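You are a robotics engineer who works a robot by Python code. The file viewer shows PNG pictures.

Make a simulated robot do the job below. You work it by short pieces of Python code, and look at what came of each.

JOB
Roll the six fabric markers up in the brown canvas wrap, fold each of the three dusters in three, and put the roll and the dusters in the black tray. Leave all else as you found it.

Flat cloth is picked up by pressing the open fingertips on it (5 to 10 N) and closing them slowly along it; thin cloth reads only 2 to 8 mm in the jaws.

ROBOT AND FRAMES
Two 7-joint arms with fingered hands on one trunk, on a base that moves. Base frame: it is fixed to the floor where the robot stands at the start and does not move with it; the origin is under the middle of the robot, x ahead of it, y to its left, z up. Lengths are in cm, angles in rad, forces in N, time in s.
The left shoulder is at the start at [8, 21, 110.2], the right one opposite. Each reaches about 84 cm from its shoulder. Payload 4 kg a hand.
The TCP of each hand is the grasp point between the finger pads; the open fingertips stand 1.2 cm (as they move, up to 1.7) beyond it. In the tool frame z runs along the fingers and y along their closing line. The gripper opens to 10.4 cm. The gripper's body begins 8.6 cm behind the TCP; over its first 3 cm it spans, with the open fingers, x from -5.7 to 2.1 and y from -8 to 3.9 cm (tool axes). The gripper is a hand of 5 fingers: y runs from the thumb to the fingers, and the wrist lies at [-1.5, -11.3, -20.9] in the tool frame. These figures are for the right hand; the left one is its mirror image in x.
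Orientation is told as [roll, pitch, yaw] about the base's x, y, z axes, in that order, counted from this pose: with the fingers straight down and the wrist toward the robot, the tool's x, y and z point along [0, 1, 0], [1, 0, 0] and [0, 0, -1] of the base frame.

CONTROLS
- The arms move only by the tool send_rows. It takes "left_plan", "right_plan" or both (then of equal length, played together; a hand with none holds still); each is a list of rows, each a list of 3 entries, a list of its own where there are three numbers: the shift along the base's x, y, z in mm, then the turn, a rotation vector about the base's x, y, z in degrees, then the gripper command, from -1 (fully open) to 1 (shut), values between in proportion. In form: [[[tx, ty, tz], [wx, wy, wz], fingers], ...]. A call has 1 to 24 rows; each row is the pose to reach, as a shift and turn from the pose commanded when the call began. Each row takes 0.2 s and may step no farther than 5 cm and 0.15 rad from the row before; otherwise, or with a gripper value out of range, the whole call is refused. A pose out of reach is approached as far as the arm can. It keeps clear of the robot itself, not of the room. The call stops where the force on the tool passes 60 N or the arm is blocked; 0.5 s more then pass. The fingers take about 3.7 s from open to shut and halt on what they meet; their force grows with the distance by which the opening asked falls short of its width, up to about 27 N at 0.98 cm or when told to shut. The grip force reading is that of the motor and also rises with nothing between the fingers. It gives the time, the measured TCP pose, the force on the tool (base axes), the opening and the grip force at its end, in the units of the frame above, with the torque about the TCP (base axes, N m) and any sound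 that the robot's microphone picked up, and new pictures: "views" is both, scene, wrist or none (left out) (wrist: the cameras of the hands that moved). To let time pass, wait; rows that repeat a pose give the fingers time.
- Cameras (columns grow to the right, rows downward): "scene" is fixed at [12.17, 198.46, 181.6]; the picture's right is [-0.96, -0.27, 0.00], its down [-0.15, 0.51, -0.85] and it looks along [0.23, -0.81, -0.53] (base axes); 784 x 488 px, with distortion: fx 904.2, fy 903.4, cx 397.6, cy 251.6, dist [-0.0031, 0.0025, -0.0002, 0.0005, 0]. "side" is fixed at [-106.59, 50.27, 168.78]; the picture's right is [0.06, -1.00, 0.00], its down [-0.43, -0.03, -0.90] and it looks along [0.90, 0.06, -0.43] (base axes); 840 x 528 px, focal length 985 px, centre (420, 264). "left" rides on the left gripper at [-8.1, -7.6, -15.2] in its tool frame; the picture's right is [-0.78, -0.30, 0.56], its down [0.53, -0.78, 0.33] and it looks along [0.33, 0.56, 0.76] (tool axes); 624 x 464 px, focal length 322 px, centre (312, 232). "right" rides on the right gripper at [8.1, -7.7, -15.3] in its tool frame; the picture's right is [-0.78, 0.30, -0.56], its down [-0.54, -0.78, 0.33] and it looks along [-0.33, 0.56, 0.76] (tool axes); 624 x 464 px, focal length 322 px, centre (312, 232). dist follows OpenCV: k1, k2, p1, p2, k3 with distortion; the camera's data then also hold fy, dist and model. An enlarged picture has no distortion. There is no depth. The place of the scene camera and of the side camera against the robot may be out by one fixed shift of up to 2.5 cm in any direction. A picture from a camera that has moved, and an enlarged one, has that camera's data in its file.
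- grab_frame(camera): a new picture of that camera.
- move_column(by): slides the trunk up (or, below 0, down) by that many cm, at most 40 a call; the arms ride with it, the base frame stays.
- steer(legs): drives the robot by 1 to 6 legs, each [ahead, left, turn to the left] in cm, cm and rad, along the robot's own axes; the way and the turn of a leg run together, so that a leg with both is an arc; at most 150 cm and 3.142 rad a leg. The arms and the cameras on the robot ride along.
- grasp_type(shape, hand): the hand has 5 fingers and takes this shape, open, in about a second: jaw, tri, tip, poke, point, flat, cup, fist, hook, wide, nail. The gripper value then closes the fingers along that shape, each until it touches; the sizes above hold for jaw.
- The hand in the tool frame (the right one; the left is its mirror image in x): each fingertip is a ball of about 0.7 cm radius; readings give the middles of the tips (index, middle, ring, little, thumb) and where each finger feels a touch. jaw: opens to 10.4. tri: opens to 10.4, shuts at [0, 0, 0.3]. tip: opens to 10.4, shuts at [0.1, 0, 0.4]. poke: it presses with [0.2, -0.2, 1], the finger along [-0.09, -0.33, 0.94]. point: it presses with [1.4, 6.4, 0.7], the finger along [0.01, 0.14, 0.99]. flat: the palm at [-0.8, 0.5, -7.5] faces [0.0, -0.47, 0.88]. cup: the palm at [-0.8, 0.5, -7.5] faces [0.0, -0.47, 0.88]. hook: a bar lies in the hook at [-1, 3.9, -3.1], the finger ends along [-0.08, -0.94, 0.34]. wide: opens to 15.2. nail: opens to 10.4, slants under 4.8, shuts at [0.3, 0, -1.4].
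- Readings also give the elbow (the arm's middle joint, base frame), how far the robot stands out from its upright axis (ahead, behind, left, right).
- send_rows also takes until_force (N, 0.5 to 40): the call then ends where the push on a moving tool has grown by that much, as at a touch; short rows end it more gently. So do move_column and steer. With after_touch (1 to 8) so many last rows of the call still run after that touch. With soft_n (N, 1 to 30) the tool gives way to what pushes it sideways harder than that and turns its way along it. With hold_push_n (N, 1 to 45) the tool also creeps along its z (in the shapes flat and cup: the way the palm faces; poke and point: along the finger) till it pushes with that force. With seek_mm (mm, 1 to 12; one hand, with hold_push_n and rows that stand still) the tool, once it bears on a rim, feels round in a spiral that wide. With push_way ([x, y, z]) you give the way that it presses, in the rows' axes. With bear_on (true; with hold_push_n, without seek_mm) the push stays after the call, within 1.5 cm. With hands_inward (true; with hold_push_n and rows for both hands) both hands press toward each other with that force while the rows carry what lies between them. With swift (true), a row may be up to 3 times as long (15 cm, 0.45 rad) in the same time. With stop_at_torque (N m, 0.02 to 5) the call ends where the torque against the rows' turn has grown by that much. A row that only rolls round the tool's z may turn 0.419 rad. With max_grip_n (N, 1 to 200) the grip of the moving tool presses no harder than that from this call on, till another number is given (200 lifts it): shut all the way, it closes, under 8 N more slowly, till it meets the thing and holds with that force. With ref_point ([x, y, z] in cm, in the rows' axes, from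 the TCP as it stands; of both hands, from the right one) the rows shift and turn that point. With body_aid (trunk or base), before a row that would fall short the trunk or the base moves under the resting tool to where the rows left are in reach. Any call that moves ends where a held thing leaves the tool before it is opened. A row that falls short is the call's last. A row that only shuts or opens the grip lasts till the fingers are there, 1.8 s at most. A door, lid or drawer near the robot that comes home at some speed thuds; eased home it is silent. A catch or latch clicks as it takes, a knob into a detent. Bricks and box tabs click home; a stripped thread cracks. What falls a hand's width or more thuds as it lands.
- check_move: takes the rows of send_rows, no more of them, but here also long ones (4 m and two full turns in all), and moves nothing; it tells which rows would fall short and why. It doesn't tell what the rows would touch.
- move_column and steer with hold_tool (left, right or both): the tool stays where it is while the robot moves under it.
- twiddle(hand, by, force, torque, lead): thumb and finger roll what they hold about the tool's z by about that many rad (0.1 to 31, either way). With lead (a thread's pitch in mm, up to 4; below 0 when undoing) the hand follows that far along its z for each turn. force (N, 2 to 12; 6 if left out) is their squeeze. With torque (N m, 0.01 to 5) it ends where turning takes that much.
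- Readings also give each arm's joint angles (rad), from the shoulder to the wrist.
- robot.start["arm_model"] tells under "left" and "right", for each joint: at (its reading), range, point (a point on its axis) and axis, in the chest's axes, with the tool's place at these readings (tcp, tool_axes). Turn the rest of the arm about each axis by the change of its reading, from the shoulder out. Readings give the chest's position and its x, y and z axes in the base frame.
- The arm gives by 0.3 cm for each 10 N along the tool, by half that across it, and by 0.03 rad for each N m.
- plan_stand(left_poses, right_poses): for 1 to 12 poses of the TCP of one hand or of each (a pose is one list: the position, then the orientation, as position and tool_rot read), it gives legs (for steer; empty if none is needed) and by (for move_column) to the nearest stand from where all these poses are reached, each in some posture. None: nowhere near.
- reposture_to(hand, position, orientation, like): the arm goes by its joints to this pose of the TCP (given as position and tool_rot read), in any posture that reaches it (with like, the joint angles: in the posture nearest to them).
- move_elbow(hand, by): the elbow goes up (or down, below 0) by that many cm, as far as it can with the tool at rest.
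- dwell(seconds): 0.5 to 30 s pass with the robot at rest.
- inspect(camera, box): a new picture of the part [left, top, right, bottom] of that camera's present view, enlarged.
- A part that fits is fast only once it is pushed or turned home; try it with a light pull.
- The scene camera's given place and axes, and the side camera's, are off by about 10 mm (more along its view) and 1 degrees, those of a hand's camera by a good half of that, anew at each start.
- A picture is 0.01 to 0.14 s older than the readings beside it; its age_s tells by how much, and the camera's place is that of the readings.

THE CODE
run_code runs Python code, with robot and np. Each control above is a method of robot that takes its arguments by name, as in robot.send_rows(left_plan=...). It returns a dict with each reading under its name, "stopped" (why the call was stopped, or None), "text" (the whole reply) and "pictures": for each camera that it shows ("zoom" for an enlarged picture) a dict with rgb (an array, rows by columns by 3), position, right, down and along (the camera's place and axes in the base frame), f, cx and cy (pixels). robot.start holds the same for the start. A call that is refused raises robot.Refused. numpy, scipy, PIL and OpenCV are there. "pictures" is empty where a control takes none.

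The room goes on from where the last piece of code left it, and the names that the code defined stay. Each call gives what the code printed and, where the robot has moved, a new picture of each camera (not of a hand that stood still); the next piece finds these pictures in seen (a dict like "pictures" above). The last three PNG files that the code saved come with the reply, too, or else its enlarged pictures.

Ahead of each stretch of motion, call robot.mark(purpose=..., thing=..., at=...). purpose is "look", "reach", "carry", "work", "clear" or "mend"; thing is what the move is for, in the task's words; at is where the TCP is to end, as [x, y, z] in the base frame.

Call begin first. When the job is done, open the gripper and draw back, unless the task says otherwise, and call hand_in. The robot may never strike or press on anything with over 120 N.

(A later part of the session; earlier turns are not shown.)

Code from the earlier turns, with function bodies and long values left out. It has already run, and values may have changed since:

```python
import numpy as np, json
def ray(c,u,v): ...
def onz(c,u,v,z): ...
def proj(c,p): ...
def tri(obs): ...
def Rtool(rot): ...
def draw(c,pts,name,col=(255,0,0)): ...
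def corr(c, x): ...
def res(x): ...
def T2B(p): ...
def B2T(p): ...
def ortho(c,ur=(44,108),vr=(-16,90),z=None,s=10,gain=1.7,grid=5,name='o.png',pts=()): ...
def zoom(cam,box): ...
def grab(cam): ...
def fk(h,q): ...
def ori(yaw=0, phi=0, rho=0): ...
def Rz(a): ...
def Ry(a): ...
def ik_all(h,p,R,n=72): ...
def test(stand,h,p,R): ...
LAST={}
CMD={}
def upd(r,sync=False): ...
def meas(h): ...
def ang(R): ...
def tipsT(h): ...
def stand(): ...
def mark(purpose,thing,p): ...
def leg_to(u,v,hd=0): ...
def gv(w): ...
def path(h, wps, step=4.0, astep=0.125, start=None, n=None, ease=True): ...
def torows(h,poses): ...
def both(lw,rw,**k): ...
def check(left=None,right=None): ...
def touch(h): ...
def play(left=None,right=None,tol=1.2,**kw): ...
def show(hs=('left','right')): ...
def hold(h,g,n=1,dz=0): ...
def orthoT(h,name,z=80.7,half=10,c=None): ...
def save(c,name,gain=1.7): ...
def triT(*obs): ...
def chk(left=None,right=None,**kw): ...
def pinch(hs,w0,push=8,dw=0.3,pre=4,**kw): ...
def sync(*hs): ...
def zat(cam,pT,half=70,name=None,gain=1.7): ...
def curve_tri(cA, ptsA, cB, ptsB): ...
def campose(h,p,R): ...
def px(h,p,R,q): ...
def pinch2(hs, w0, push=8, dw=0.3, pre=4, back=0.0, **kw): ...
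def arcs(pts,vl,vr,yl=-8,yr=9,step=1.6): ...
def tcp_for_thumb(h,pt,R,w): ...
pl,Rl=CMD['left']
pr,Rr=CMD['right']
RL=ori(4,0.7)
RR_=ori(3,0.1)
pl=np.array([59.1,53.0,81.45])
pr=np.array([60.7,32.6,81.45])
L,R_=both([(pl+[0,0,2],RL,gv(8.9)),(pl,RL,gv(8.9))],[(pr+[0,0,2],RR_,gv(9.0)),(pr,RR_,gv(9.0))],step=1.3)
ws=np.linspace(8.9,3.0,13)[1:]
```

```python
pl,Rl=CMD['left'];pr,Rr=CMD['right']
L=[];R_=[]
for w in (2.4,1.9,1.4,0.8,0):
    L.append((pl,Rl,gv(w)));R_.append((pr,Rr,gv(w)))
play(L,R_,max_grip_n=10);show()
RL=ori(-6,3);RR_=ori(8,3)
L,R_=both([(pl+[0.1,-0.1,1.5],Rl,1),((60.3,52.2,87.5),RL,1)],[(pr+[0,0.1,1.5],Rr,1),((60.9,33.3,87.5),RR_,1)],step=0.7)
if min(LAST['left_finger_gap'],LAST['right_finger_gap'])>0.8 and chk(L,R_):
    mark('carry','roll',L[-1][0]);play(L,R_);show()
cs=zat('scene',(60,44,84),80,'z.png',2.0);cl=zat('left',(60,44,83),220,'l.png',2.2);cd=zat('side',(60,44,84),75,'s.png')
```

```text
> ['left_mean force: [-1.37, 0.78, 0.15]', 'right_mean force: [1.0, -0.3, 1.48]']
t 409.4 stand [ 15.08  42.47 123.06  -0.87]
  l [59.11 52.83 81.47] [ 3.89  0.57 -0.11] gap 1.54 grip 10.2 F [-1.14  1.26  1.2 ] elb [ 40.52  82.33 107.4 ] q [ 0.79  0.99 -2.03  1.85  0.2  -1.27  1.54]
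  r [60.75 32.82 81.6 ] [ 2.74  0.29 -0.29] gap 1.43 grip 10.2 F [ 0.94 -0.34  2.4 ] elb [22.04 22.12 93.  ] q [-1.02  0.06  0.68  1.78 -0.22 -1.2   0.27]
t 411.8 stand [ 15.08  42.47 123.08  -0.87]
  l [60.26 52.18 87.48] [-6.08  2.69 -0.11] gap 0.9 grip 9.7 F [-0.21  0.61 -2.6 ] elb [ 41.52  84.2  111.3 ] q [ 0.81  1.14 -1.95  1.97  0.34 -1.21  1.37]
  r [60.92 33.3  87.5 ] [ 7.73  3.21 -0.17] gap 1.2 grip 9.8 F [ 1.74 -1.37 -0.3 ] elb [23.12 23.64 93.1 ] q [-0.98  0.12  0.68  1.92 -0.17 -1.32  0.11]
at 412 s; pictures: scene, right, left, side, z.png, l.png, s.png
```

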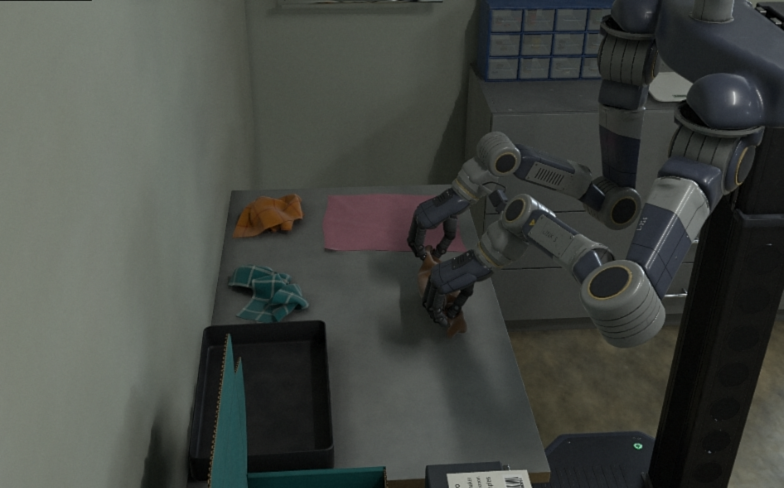

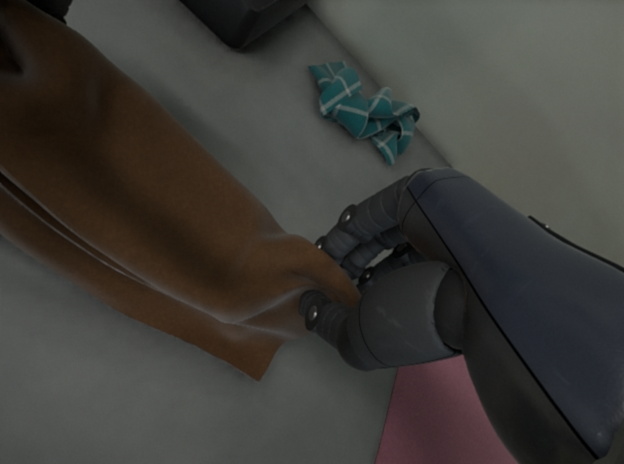

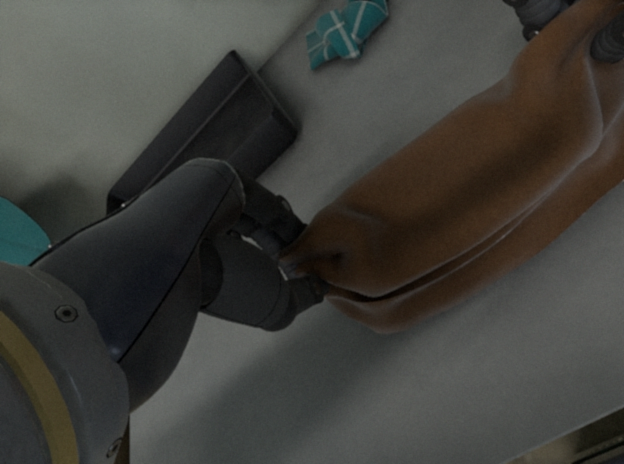

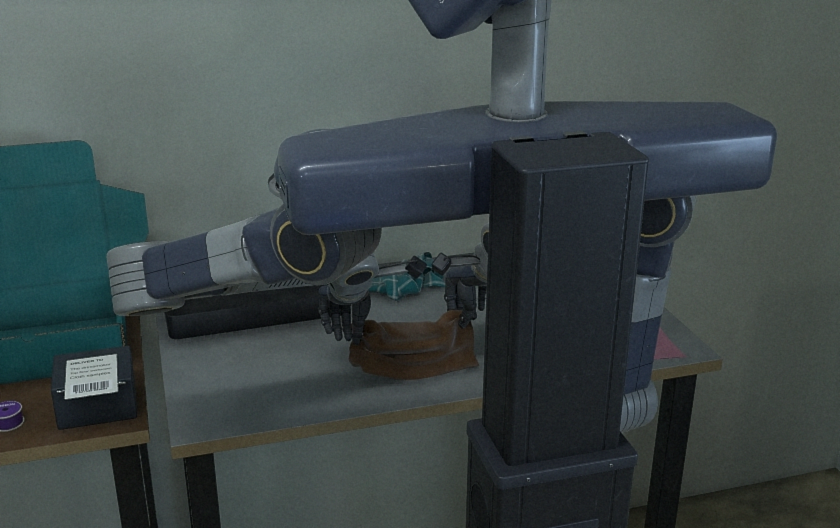

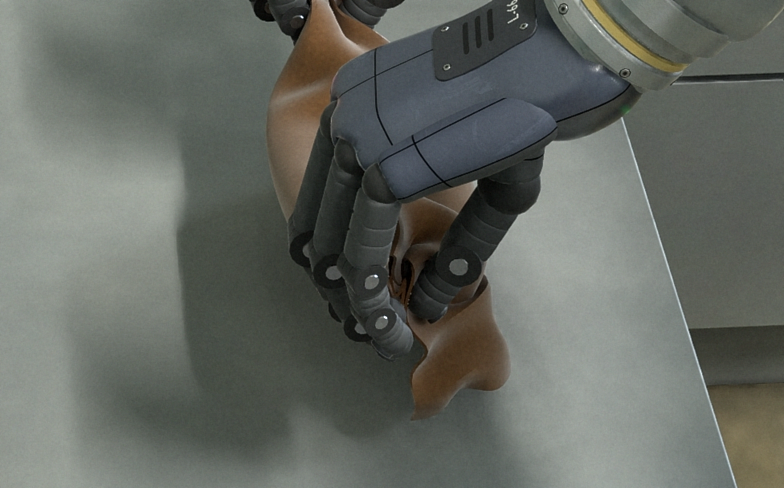

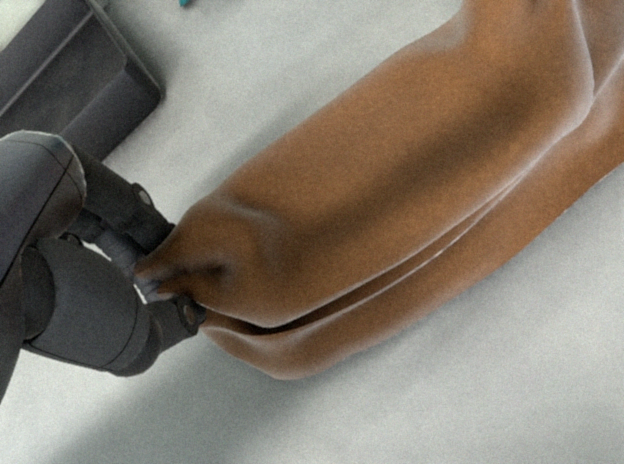

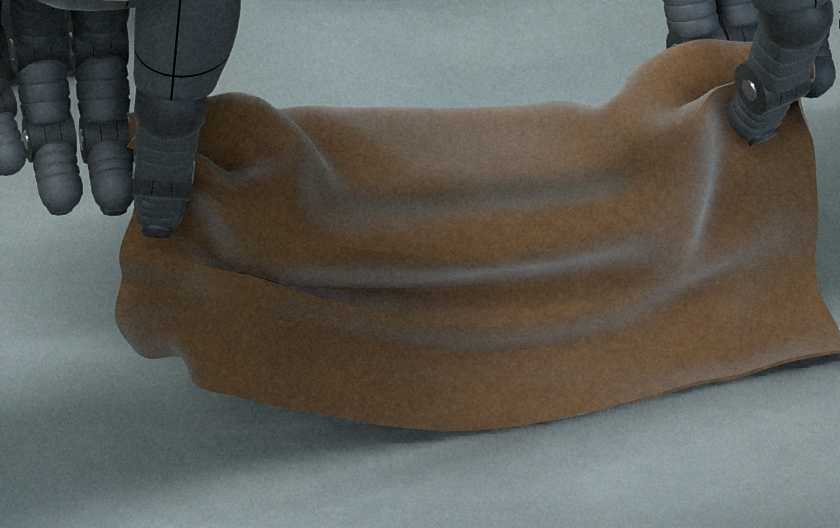

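```python
cs=zat('scene',(60,52.5,86.5),24,'z.png',2.6);cd=zat('side',(60,52,86.5),26,'s.png',2.0);cl=zoom('left',[250,210,390,314]);save(cl,'l.png',3.0);show()
```

```text
t 411.8 stand [ 15.08  42.47 123.08  -0.87]
  l [60.26 52.18 87.48] [-6.08  2.69 -0.11] gap 0.9 grip 9.7 F [-0.21  0.61 -2.6 ] elb [ 41.52  84.2  111.3 ] q [ 0.81  1.14 -1.95  1.97  0.34 -1.21  1.37]
  r [60.92 33.3  87.5 ] [ 7.73  3.21 -0.17] gap 1.2 grip 9.8 F [ 1.74 -1.37 -0.3 ] elb [23.12 23.64 93.1 ] q [-0.98  0.12  0.68  1.92 -0.17 -1.32  0.11]
at 412 s; pictures: z.png, s.png, l.png
```

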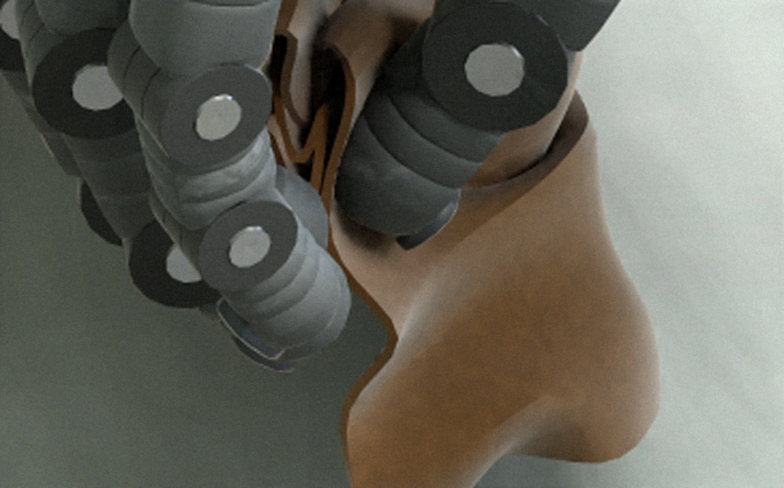

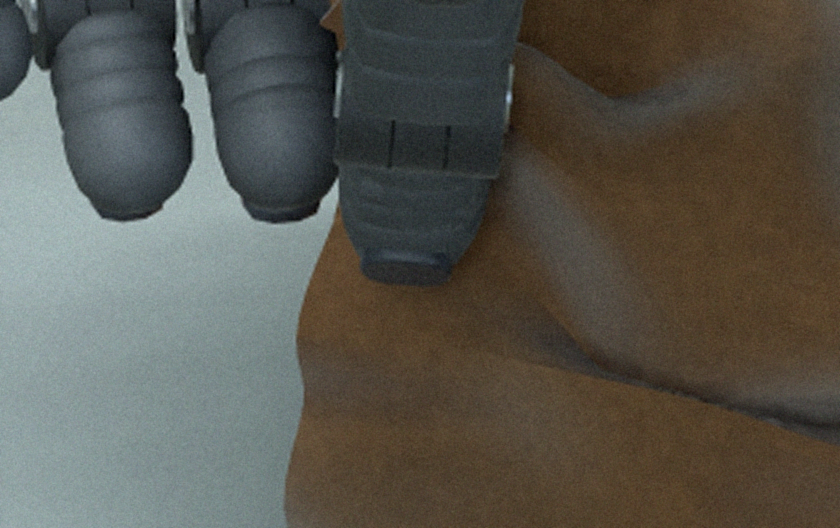

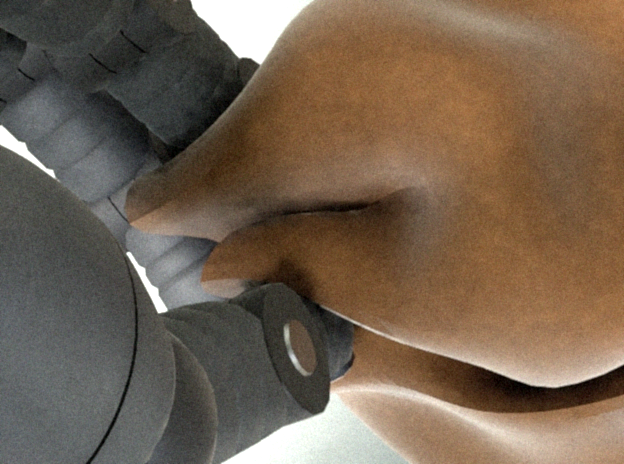

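```python
RL=ori(-8,5);RR_=ori(10,5)
L,R_=both([((60.6,52.6,89.0),RL,1),((66,65,89.3),ori(-8,7),1),((72,77.4,89.0),ori(-8,10),1)],[((61.0,33.9,89.0),RR_,1),((66.2,46.4,89.3),ori(10,7),1),((72,58.8,89.0),ori(10,10),1)],step=2.2)
L2,R2=both([((64,77.4,82),ori(-8,8),1)],[((64,58.8,82),ori(10,8),1)])
L2=path('left',[((64,77.4,82),ori(-8,8),1)],start=L[-1],n=5);R2=path('right',[((64,58.8,82),ori(10,8),1)],start=R_[-1],n=5)
print(len(L))
if chk(L+L2,R_+R2):
    mark('carry','roll',(64,77.4,82));play(L,R_);show()
    cs=zat('scene',(71,68,84),85,'z.png',2.0);cd=zat('side',(71,68,84),75,'s.png')
```

```text
15
t 415.4 stand [ 15.08  42.47 123.05  -0.87]
  l [72.03 77.47 89.  ] [-7.91  9.8  -0.11] gap 0.9 grip 9.5 F [-0.95  1.19 -1.8 ] elb [ 34.64  91.05 124.6 ] q [ 1.15  1.59 -2.16  1.5   0.93 -0.23  0.84]
  r [71.98 58.92 89.01] [ 9.79 10.08 -0.11] gap 0.9 grip 10.0 F [-0.87 -0.64 -0.9 ] elb [ 32.93  38.71 100.8 ] q [-1.02  0.79  0.47  1.02 -0.71 -1.    0.51]
at 416 s; pictures: scene, right, left, side, z.png, s.png
```

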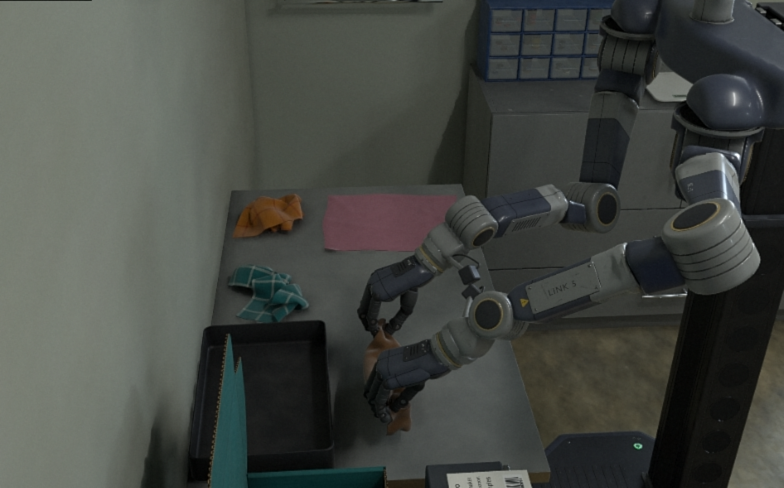

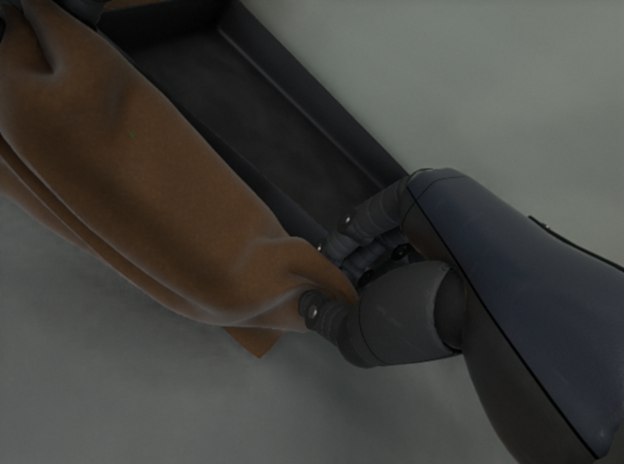

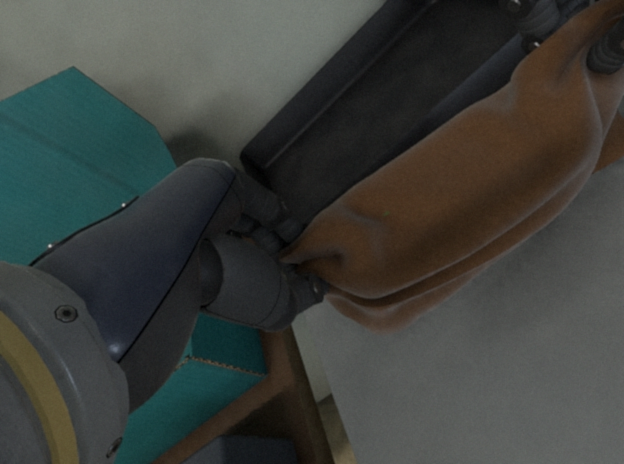

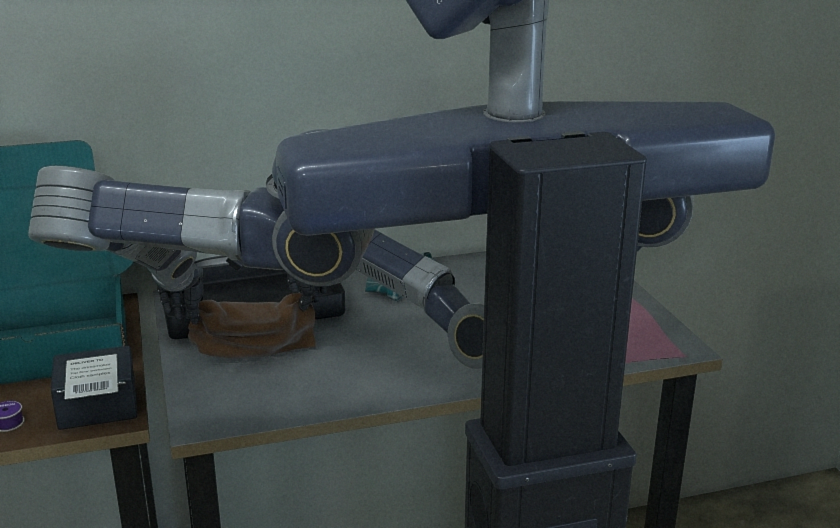

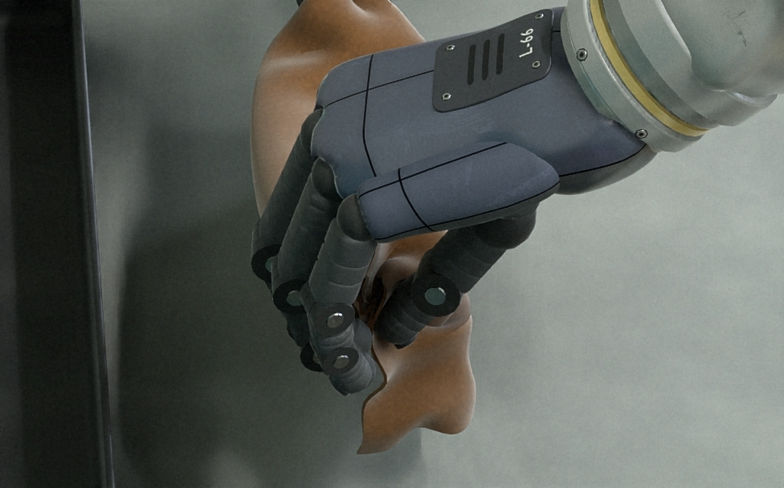

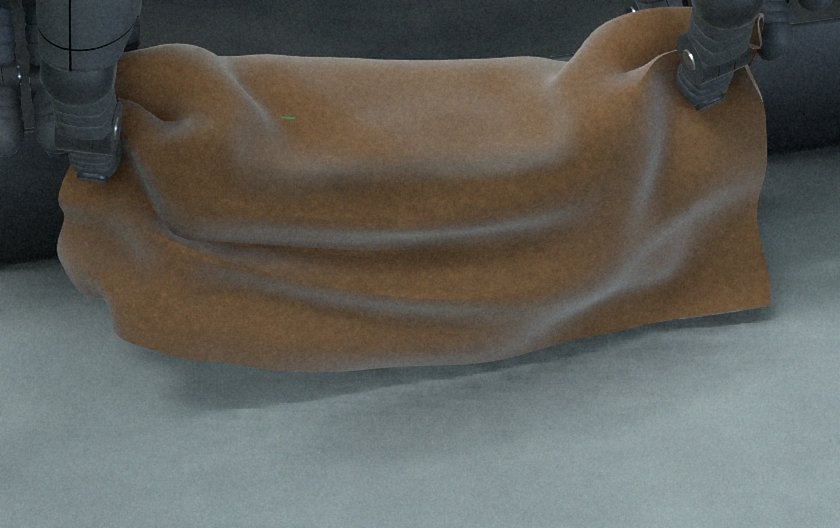

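```python
pts=[(71.2,87.6,10),(68.3,85.3,8),(65.3,83.0,5),(64.3,81.9,3)]
L,R_=both([((u,77.4,z),ori(-8,ph),1) for u,z,ph in pts],[((u,58.8,z),ori(10,ph),1) for u,z,ph in pts],step=0.9)
if chk(L,R_):
    ok=play(L,R_);show()
    cs=zat('scene',(65,68,82),85,'z.png',2.0);cd=zat('side',(65,68,82),75,'s.png')
```

```text
t 419.0 stand [ 15.08  42.47 123.09  -0.87]
  l [64.3  77.48 81.89] [-8.08  2.81  0.11] gap 0.9 grip 10.0 F [ 2.06  1.59 -0.4 ] elb [ 30.81  92.22 120.1 ] q [ 1.28  1.43 -2.23  1.58  0.74 -0.31  0.84]
  r [64.33 58.89 81.95] [9.73 3.38 0.11] gap 0.9 grip 9.8 F [ 0.92 -1.29  2.6 ] elb [28.73 36.5  97.9 ] q [-1.16  0.64  0.52  1.09 -0.68 -1.05  0.61]
at 419 s; pictures: scene, right, left, side, z.png, s.png
```

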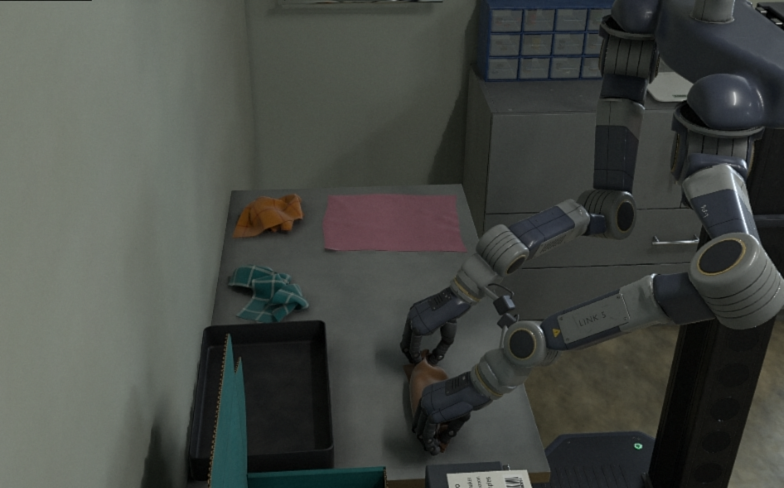

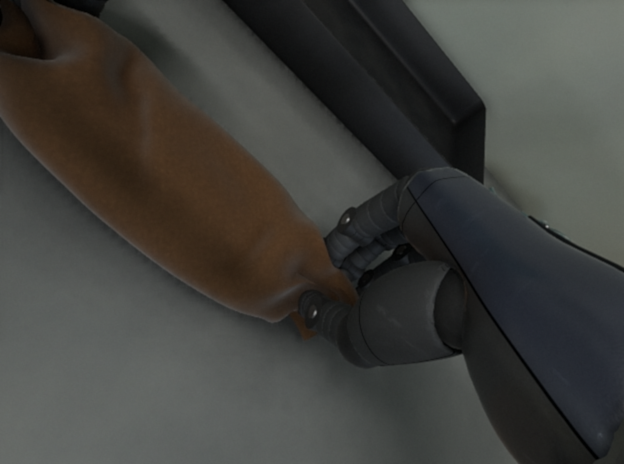

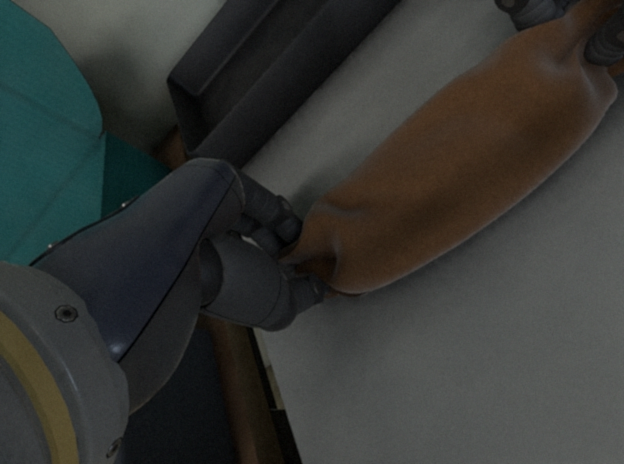

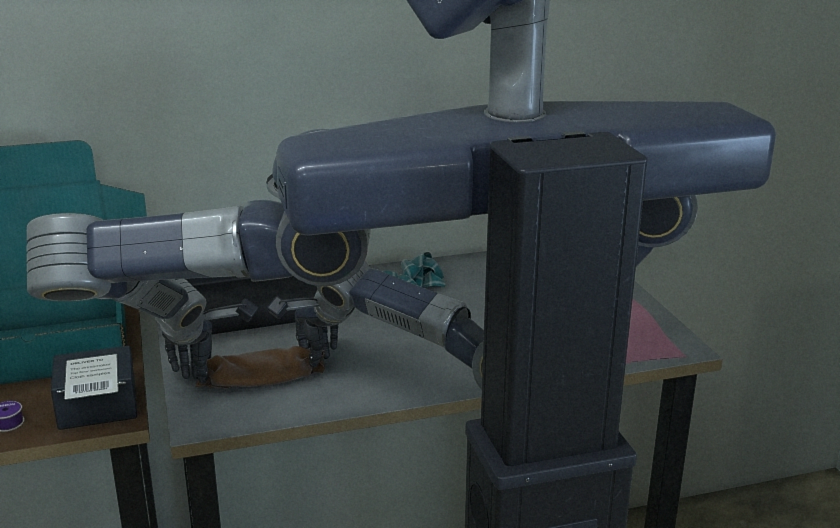

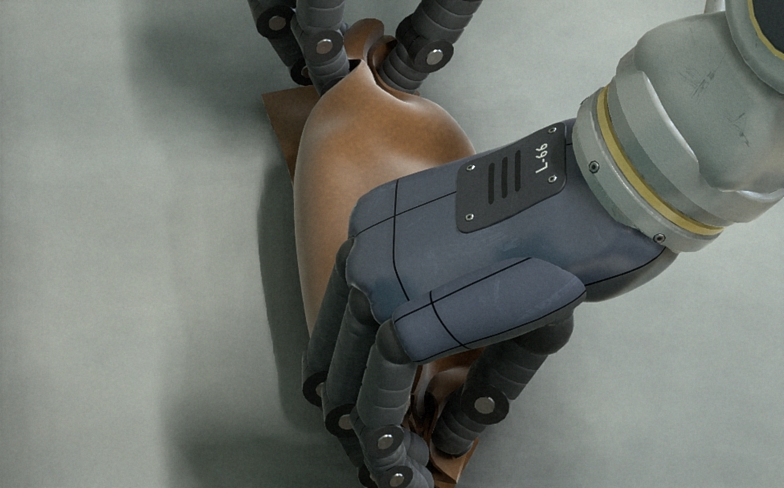

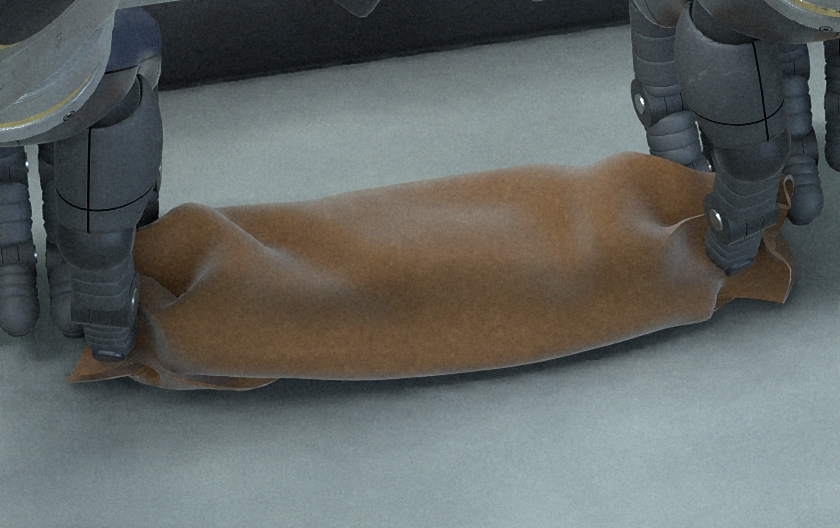

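```python
pl,Rl=CMD['left'];pr,Rr=CMD['right']
L=[];R_=[]
for w,dz in [(1.8,0),(3.0,0.1),(4.2,0.4),(5.0,1.2),(5.2,2.8)]:
    L.append((pl+[0,0.1*dz,dz],Rl,gv(w)));R_.append((pr+[0,-0.1*dz,dz],Rr,gv(w)))
mark('clear','roll',(75,51.8,90))
L+=path('left',[((66,76,89),Rl,gv(5)),((75,51.8,90),ori(-9,2),gv(4.8))],start=L[-1],n=11)
R_+=path('right',[((66,57,89),Rr,gv(5)),((75,33.2,90),ori(9,2),gv(4.8))],start=R_[-1],n=11)
if chk(L,R_):
    play(L,R_);show()
cs=zat('scene',(64,68,82),85,'z.png',2.0);cd=zat('side',(64,68,82),70,'s.png')
cp=zat('scene',(66,6,80),100)
ortho(cp,ur=(46,88),vr=(-12,24),z=80.2,s=20,grid=2,gain=1.8,name='o.png');
```

```text
t 423.3 stand [ 15.08  42.47 123.09  -0.87]
  l [75.02 51.81 89.96] [-9.    1.78 -0.  ] gap 4.92 grip 0.0 F [ 0.4   1.98 -0.5 ] elb [ 48.95  79.17 121.9 ] q [ 0.51  1.51 -1.95  1.45  0.87 -0.81  1.2 ]
  r [75.07 33.22 90.01] [ 8.93  2.18 -0.11] gap 4.95 grip 0.1 F [-1.02 -0.48 -0.8 ] elb [35.59 32.53 98.4 ] q [-0.67  0.65  0.68  1.42 -0.27 -1.26 -0.22]
at 423 s; pictures: scene, right, left, side, z.png, s.png, o.png
```

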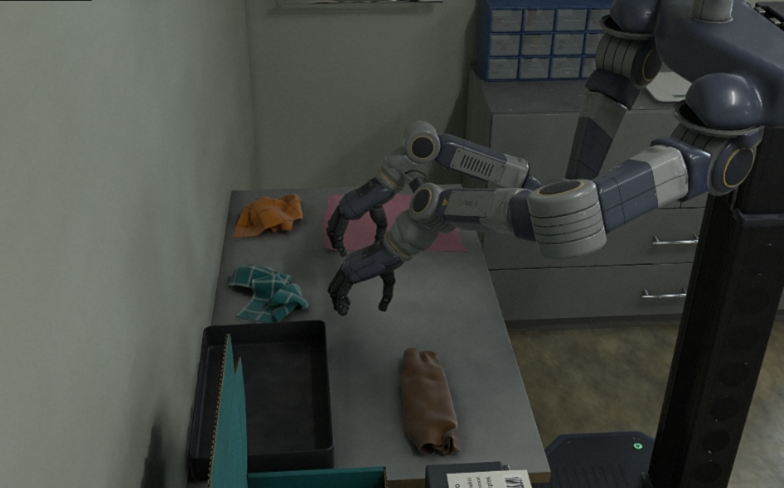

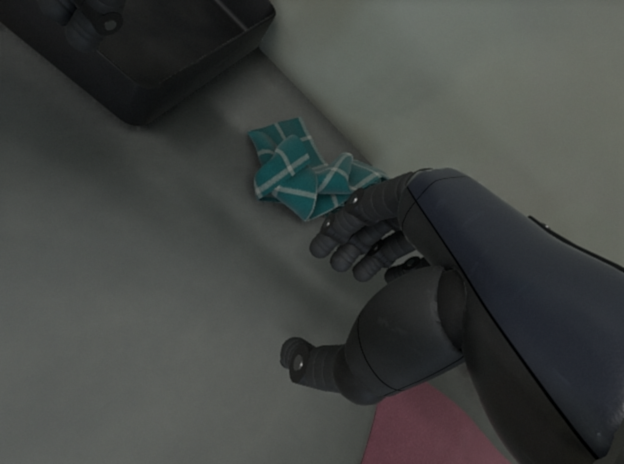

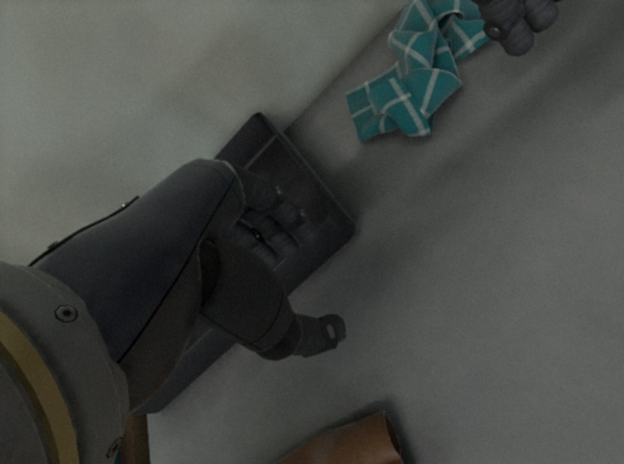

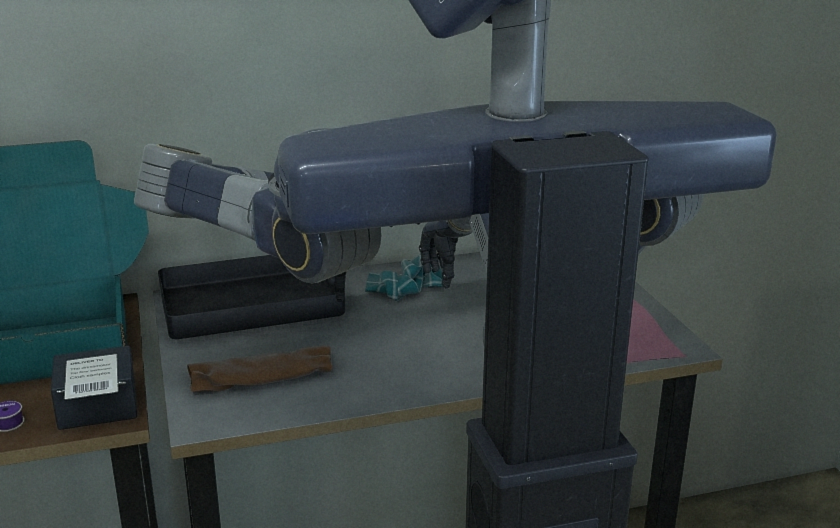

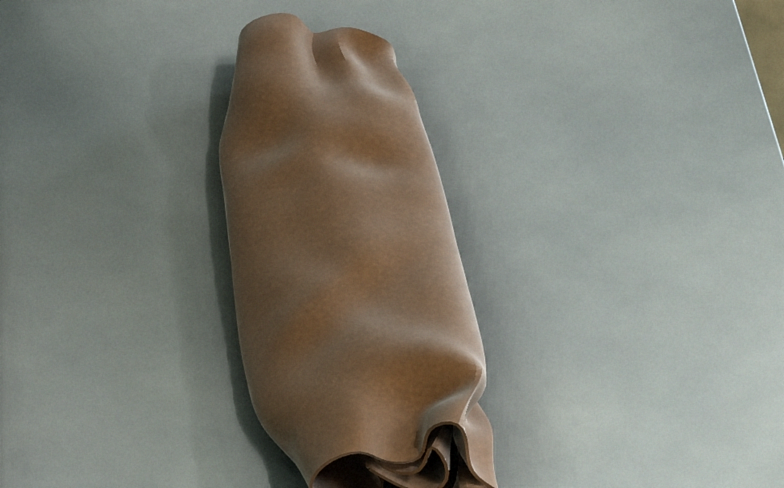

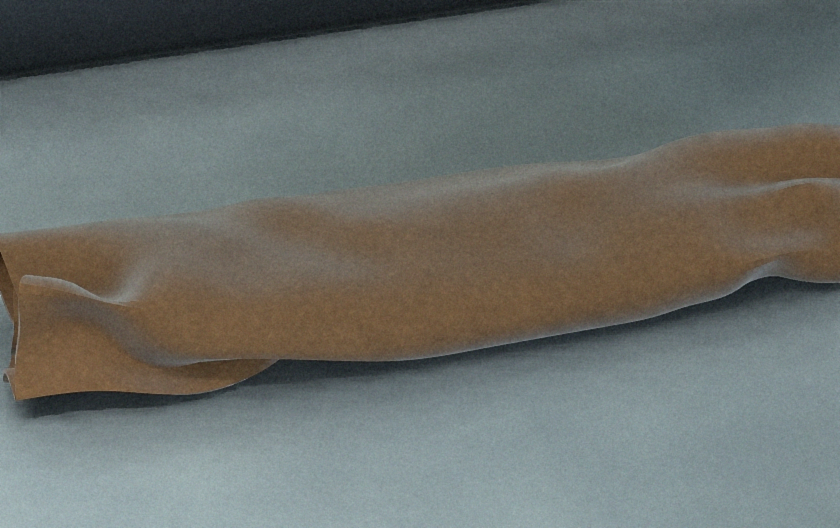

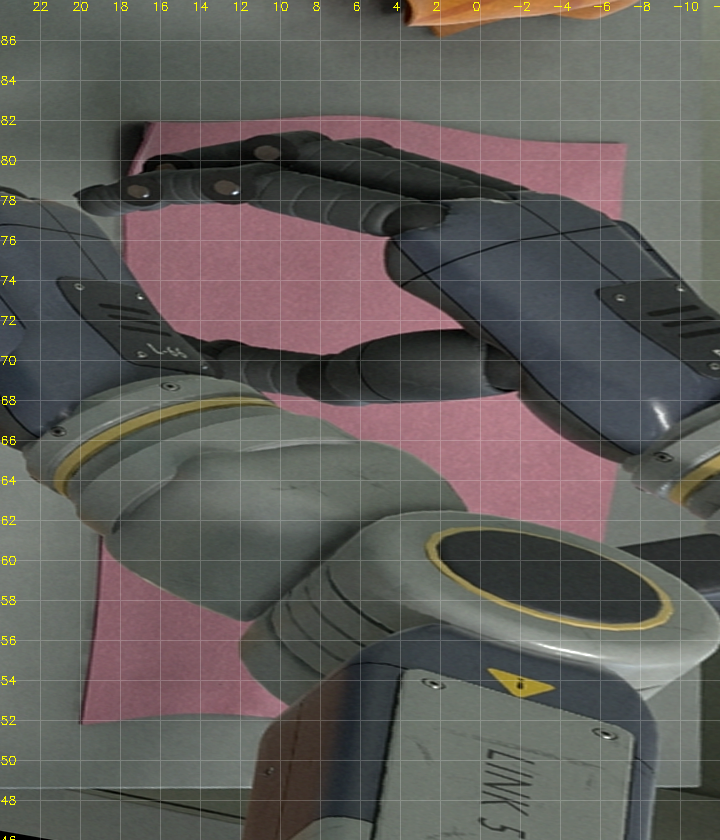

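```python
mark('reach','pink duster',(72,15.1,90))
upd(robot.steer(legs=[leg_to(11.5,5.75,-2.5)]),True);show()
cl=grab('left');cr=grab('right');cp=zat('scene',(66,6,80),100)
ortho(cp,ur=(46,88),vr=(-12,24),z=80.2,s=18,grid=2,gain=1.8,name='o.png');
ortho(cl,ur=(56,88),vr=(-12,24),z=80.2,s=20,grid=2,gain=2.2,name='l.png');
ortho(cr,ur=(56,88),vr=(-12,24),z=80.2,s=20,grid=2,gain=2.2,name='r.png');
```

```text
t 425.7 stand [ 11.58   6.64 123.09  -2.58]
  l [71.81 14.53 89.9 ] [-10.61   1.78  -0.11] gap 4.92 grip 0.1 F [ 0.73  1.44 -0.9 ] elb [ 46.37  42.35 121.9 ] q [ 0.52  1.51 -1.95  1.45  0.86 -0.81  1.2 ]
  r [71.32 -4.07 90.02] [ 7.33  2.18 -0.17] gap 4.95 grip 0.0 F [-0.57 -1.28 -0.6 ] elb [31.88 -3.88 98.4 ] q [-0.67  0.66  0.68  1.42 -0.27 -1.26 -0.22]
at 426 s; pictures: scene, right, left, side, o.png, l.png, r.png
```

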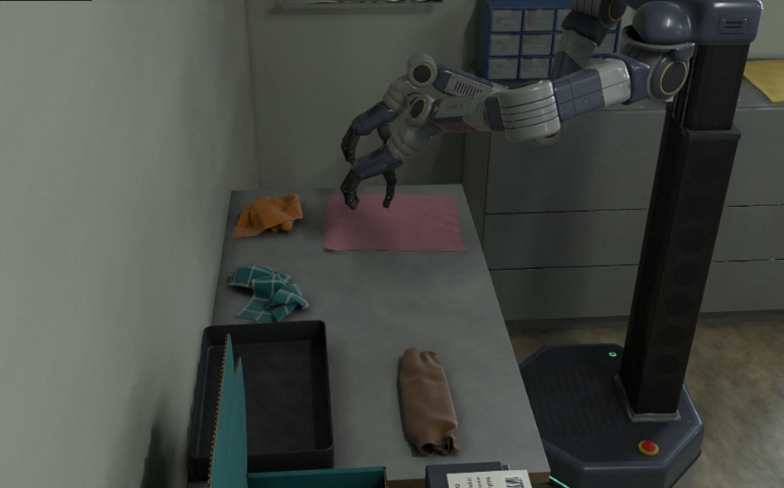

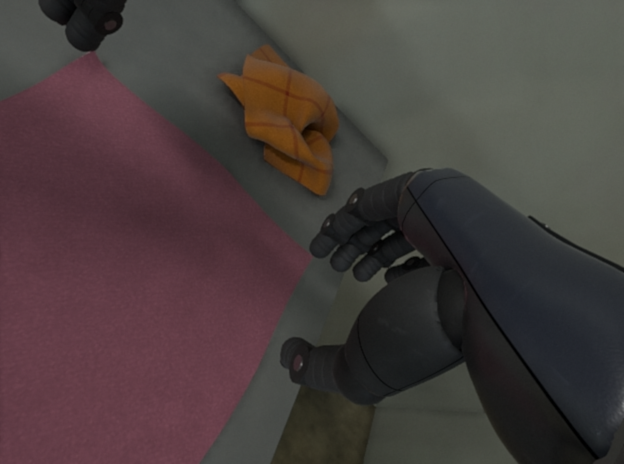

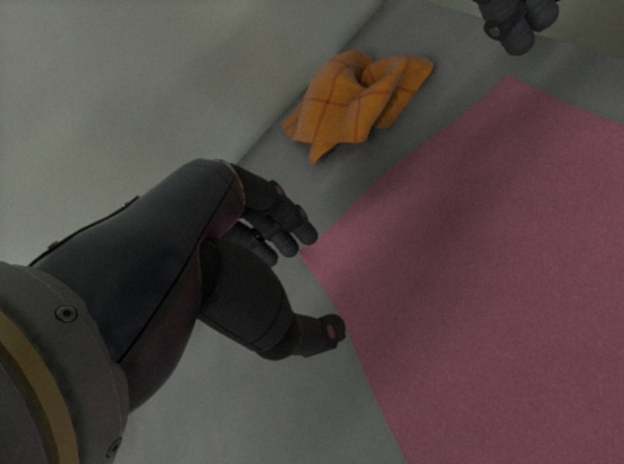

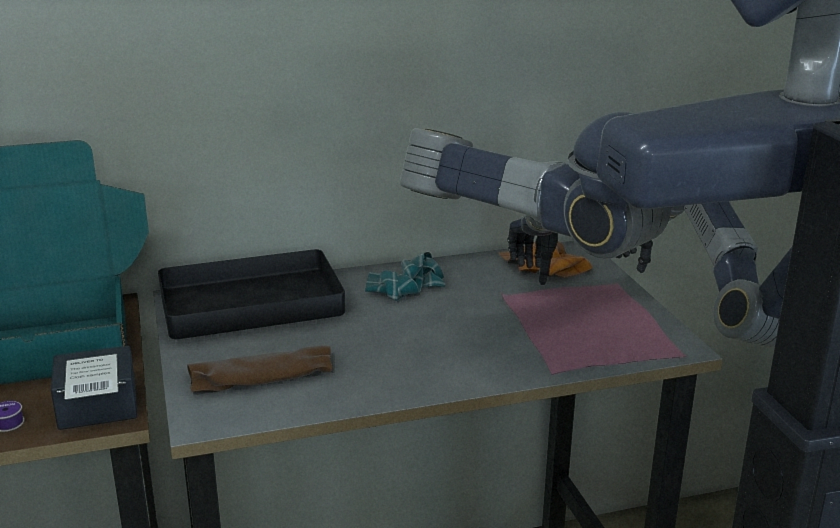

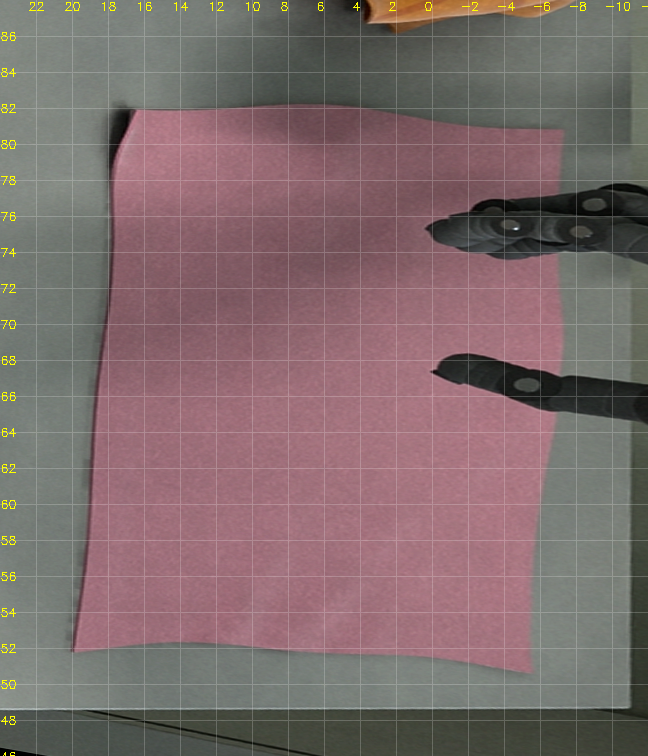

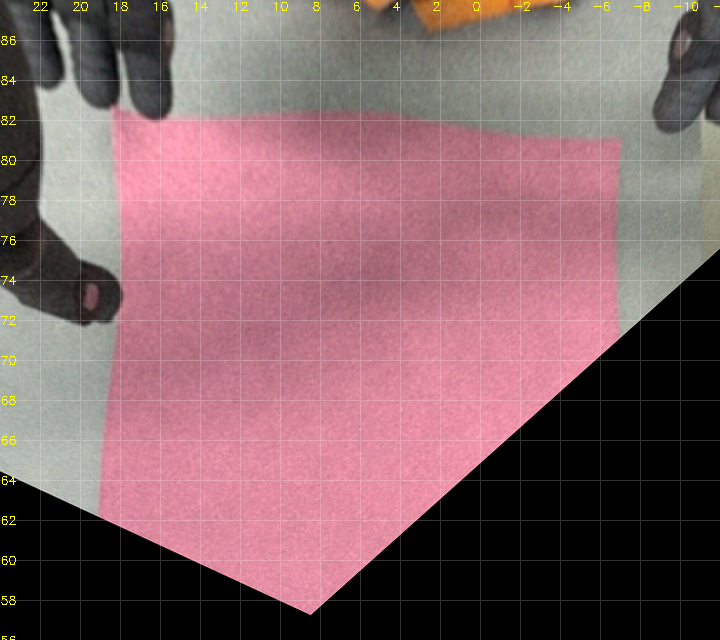

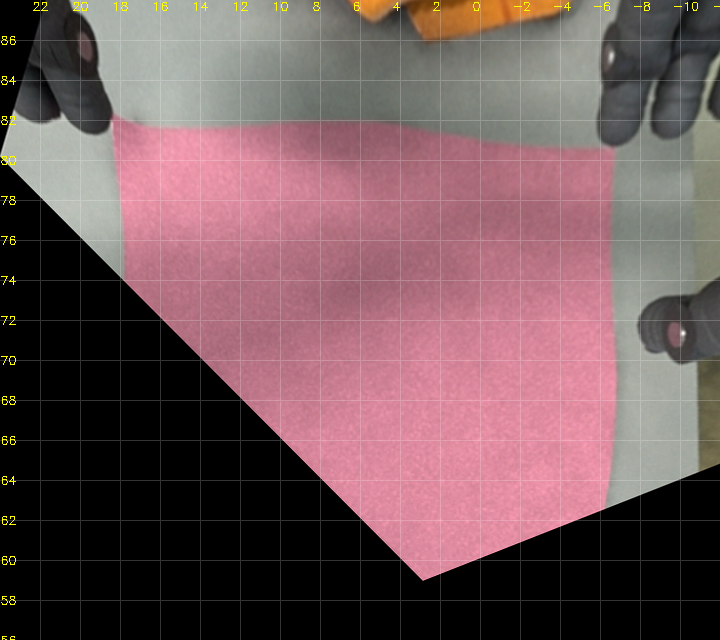

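```python
import inspect
show(['left','right'])
ortho(zoom('scene',[130,170,640,488]),name='o.png')
save(grab('left'),'l.png'); save(grab('right'),'r.png')
```

```text
t 425.7 stand [ 11.58   6.64 123.09  -2.58]
  l [71.81 14.53 89.9 ] [-10.61   1.78  -0.11] gap 4.92 grip 0.1 F [ 0.73  1.44 -0.9 ] elb [ 46.37  42.35 121.9 ] q [ 0.52  1.51 -1.95  1.45  0.86 -0.81  1.2 ]
  r [71.32 -4.07 90.02] [ 7.33  2.18 -0.17] gap 4.95 grip 0.0 F [-0.57 -1.28 -0.6 ] elb [31.88 -3.88 98.4 ] q [-0.67  0.66  0.68  1.42 -0.27 -1.26 -0.22]
at 426 s; pictures: o.png, l.png, r.png
```

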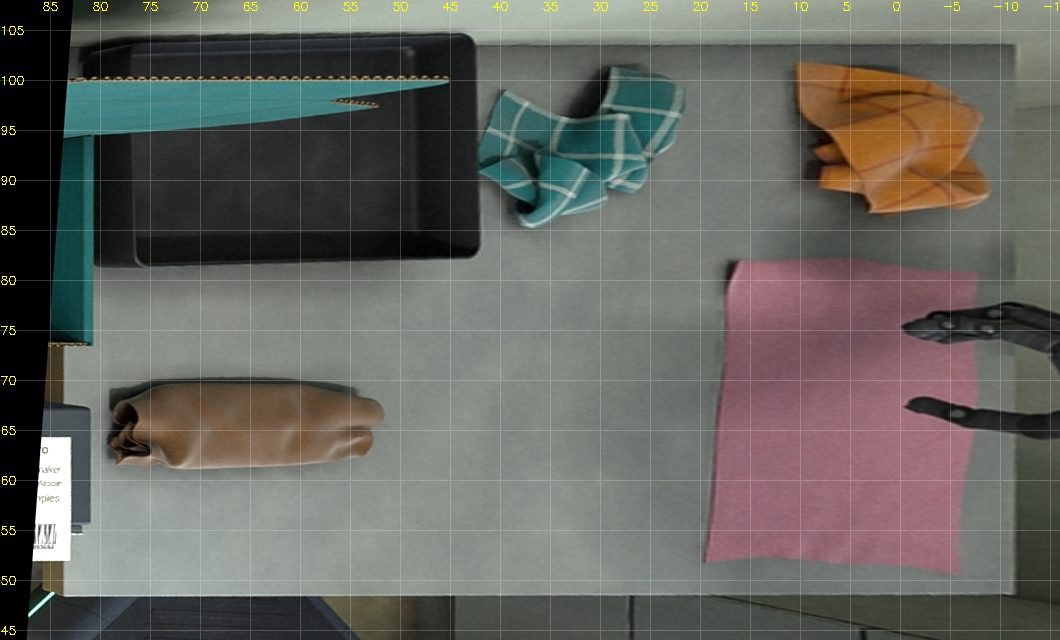

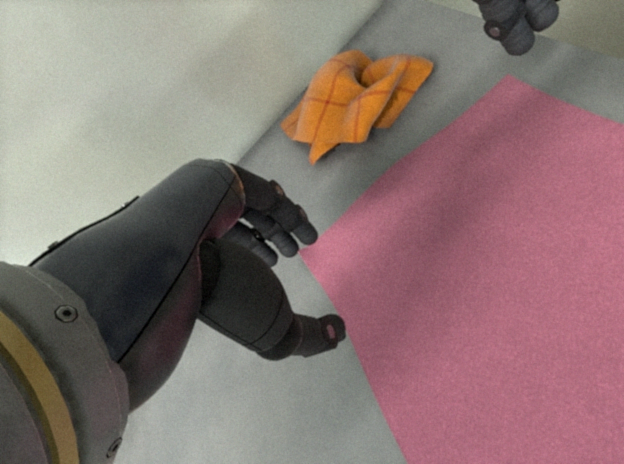

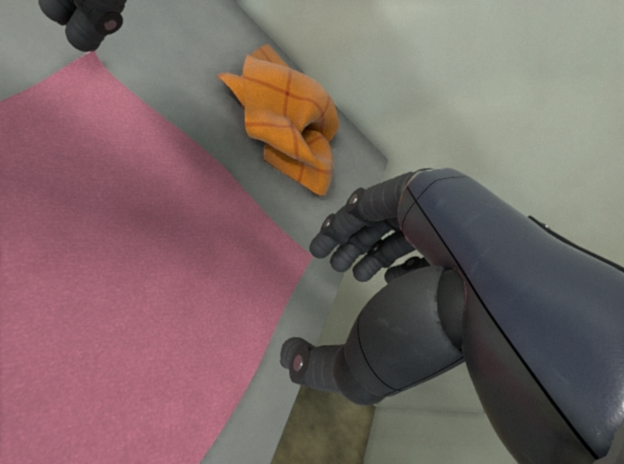

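```python
mark('reach','pink duster',(72,15,81.5))
L,R=both([((72.0,15.0,81.5),ori(-10.6,0.7),gv(4.8))],[((70.9,-3.5,81.5),ori(7.3,0.1),gv(4.8))],step=2.5)
print(chk(L,R))
if play(L,R):
    pinch2(['left','right'],4.8,push=7,back=0,max_grip_n=14)
show()
ortho(zoom('scene',[130,170,640,488]),name='o.png')
save(grab('left'),'l.png'); save(grab('right'),'r.png')
```

```text
True
  > ['left_mean force: [0.85, 1.5, 6.41]', 'right_mean force: [1.62, 0.09, 6.32]']
t 434.3 stand [ 11.57   6.61 123.15  -2.58]
  l [72.06 14.68 81.09] [-10.78   1.03  -0.11] gap 1.13 grip 14.0 F [0.66 1.25 8.  ] elb [ 46.33  40.77 115.9 ] q [ 0.47  1.3  -2.01  1.25  0.71 -0.68  1.21]
  r [70.9  -3.6  81.15] [7.21 0.69 0.11] gap 0.83 grip 14.0 F [2.61 0.44 6.9 ] elb [29.85 -5.38 96.9 ] q [-0.67  0.56  0.68  1.24 -0.24 -1.03 -0.17]
at 435 s; pictures: scene, right, left, side, o.png, l.png, r.png
```

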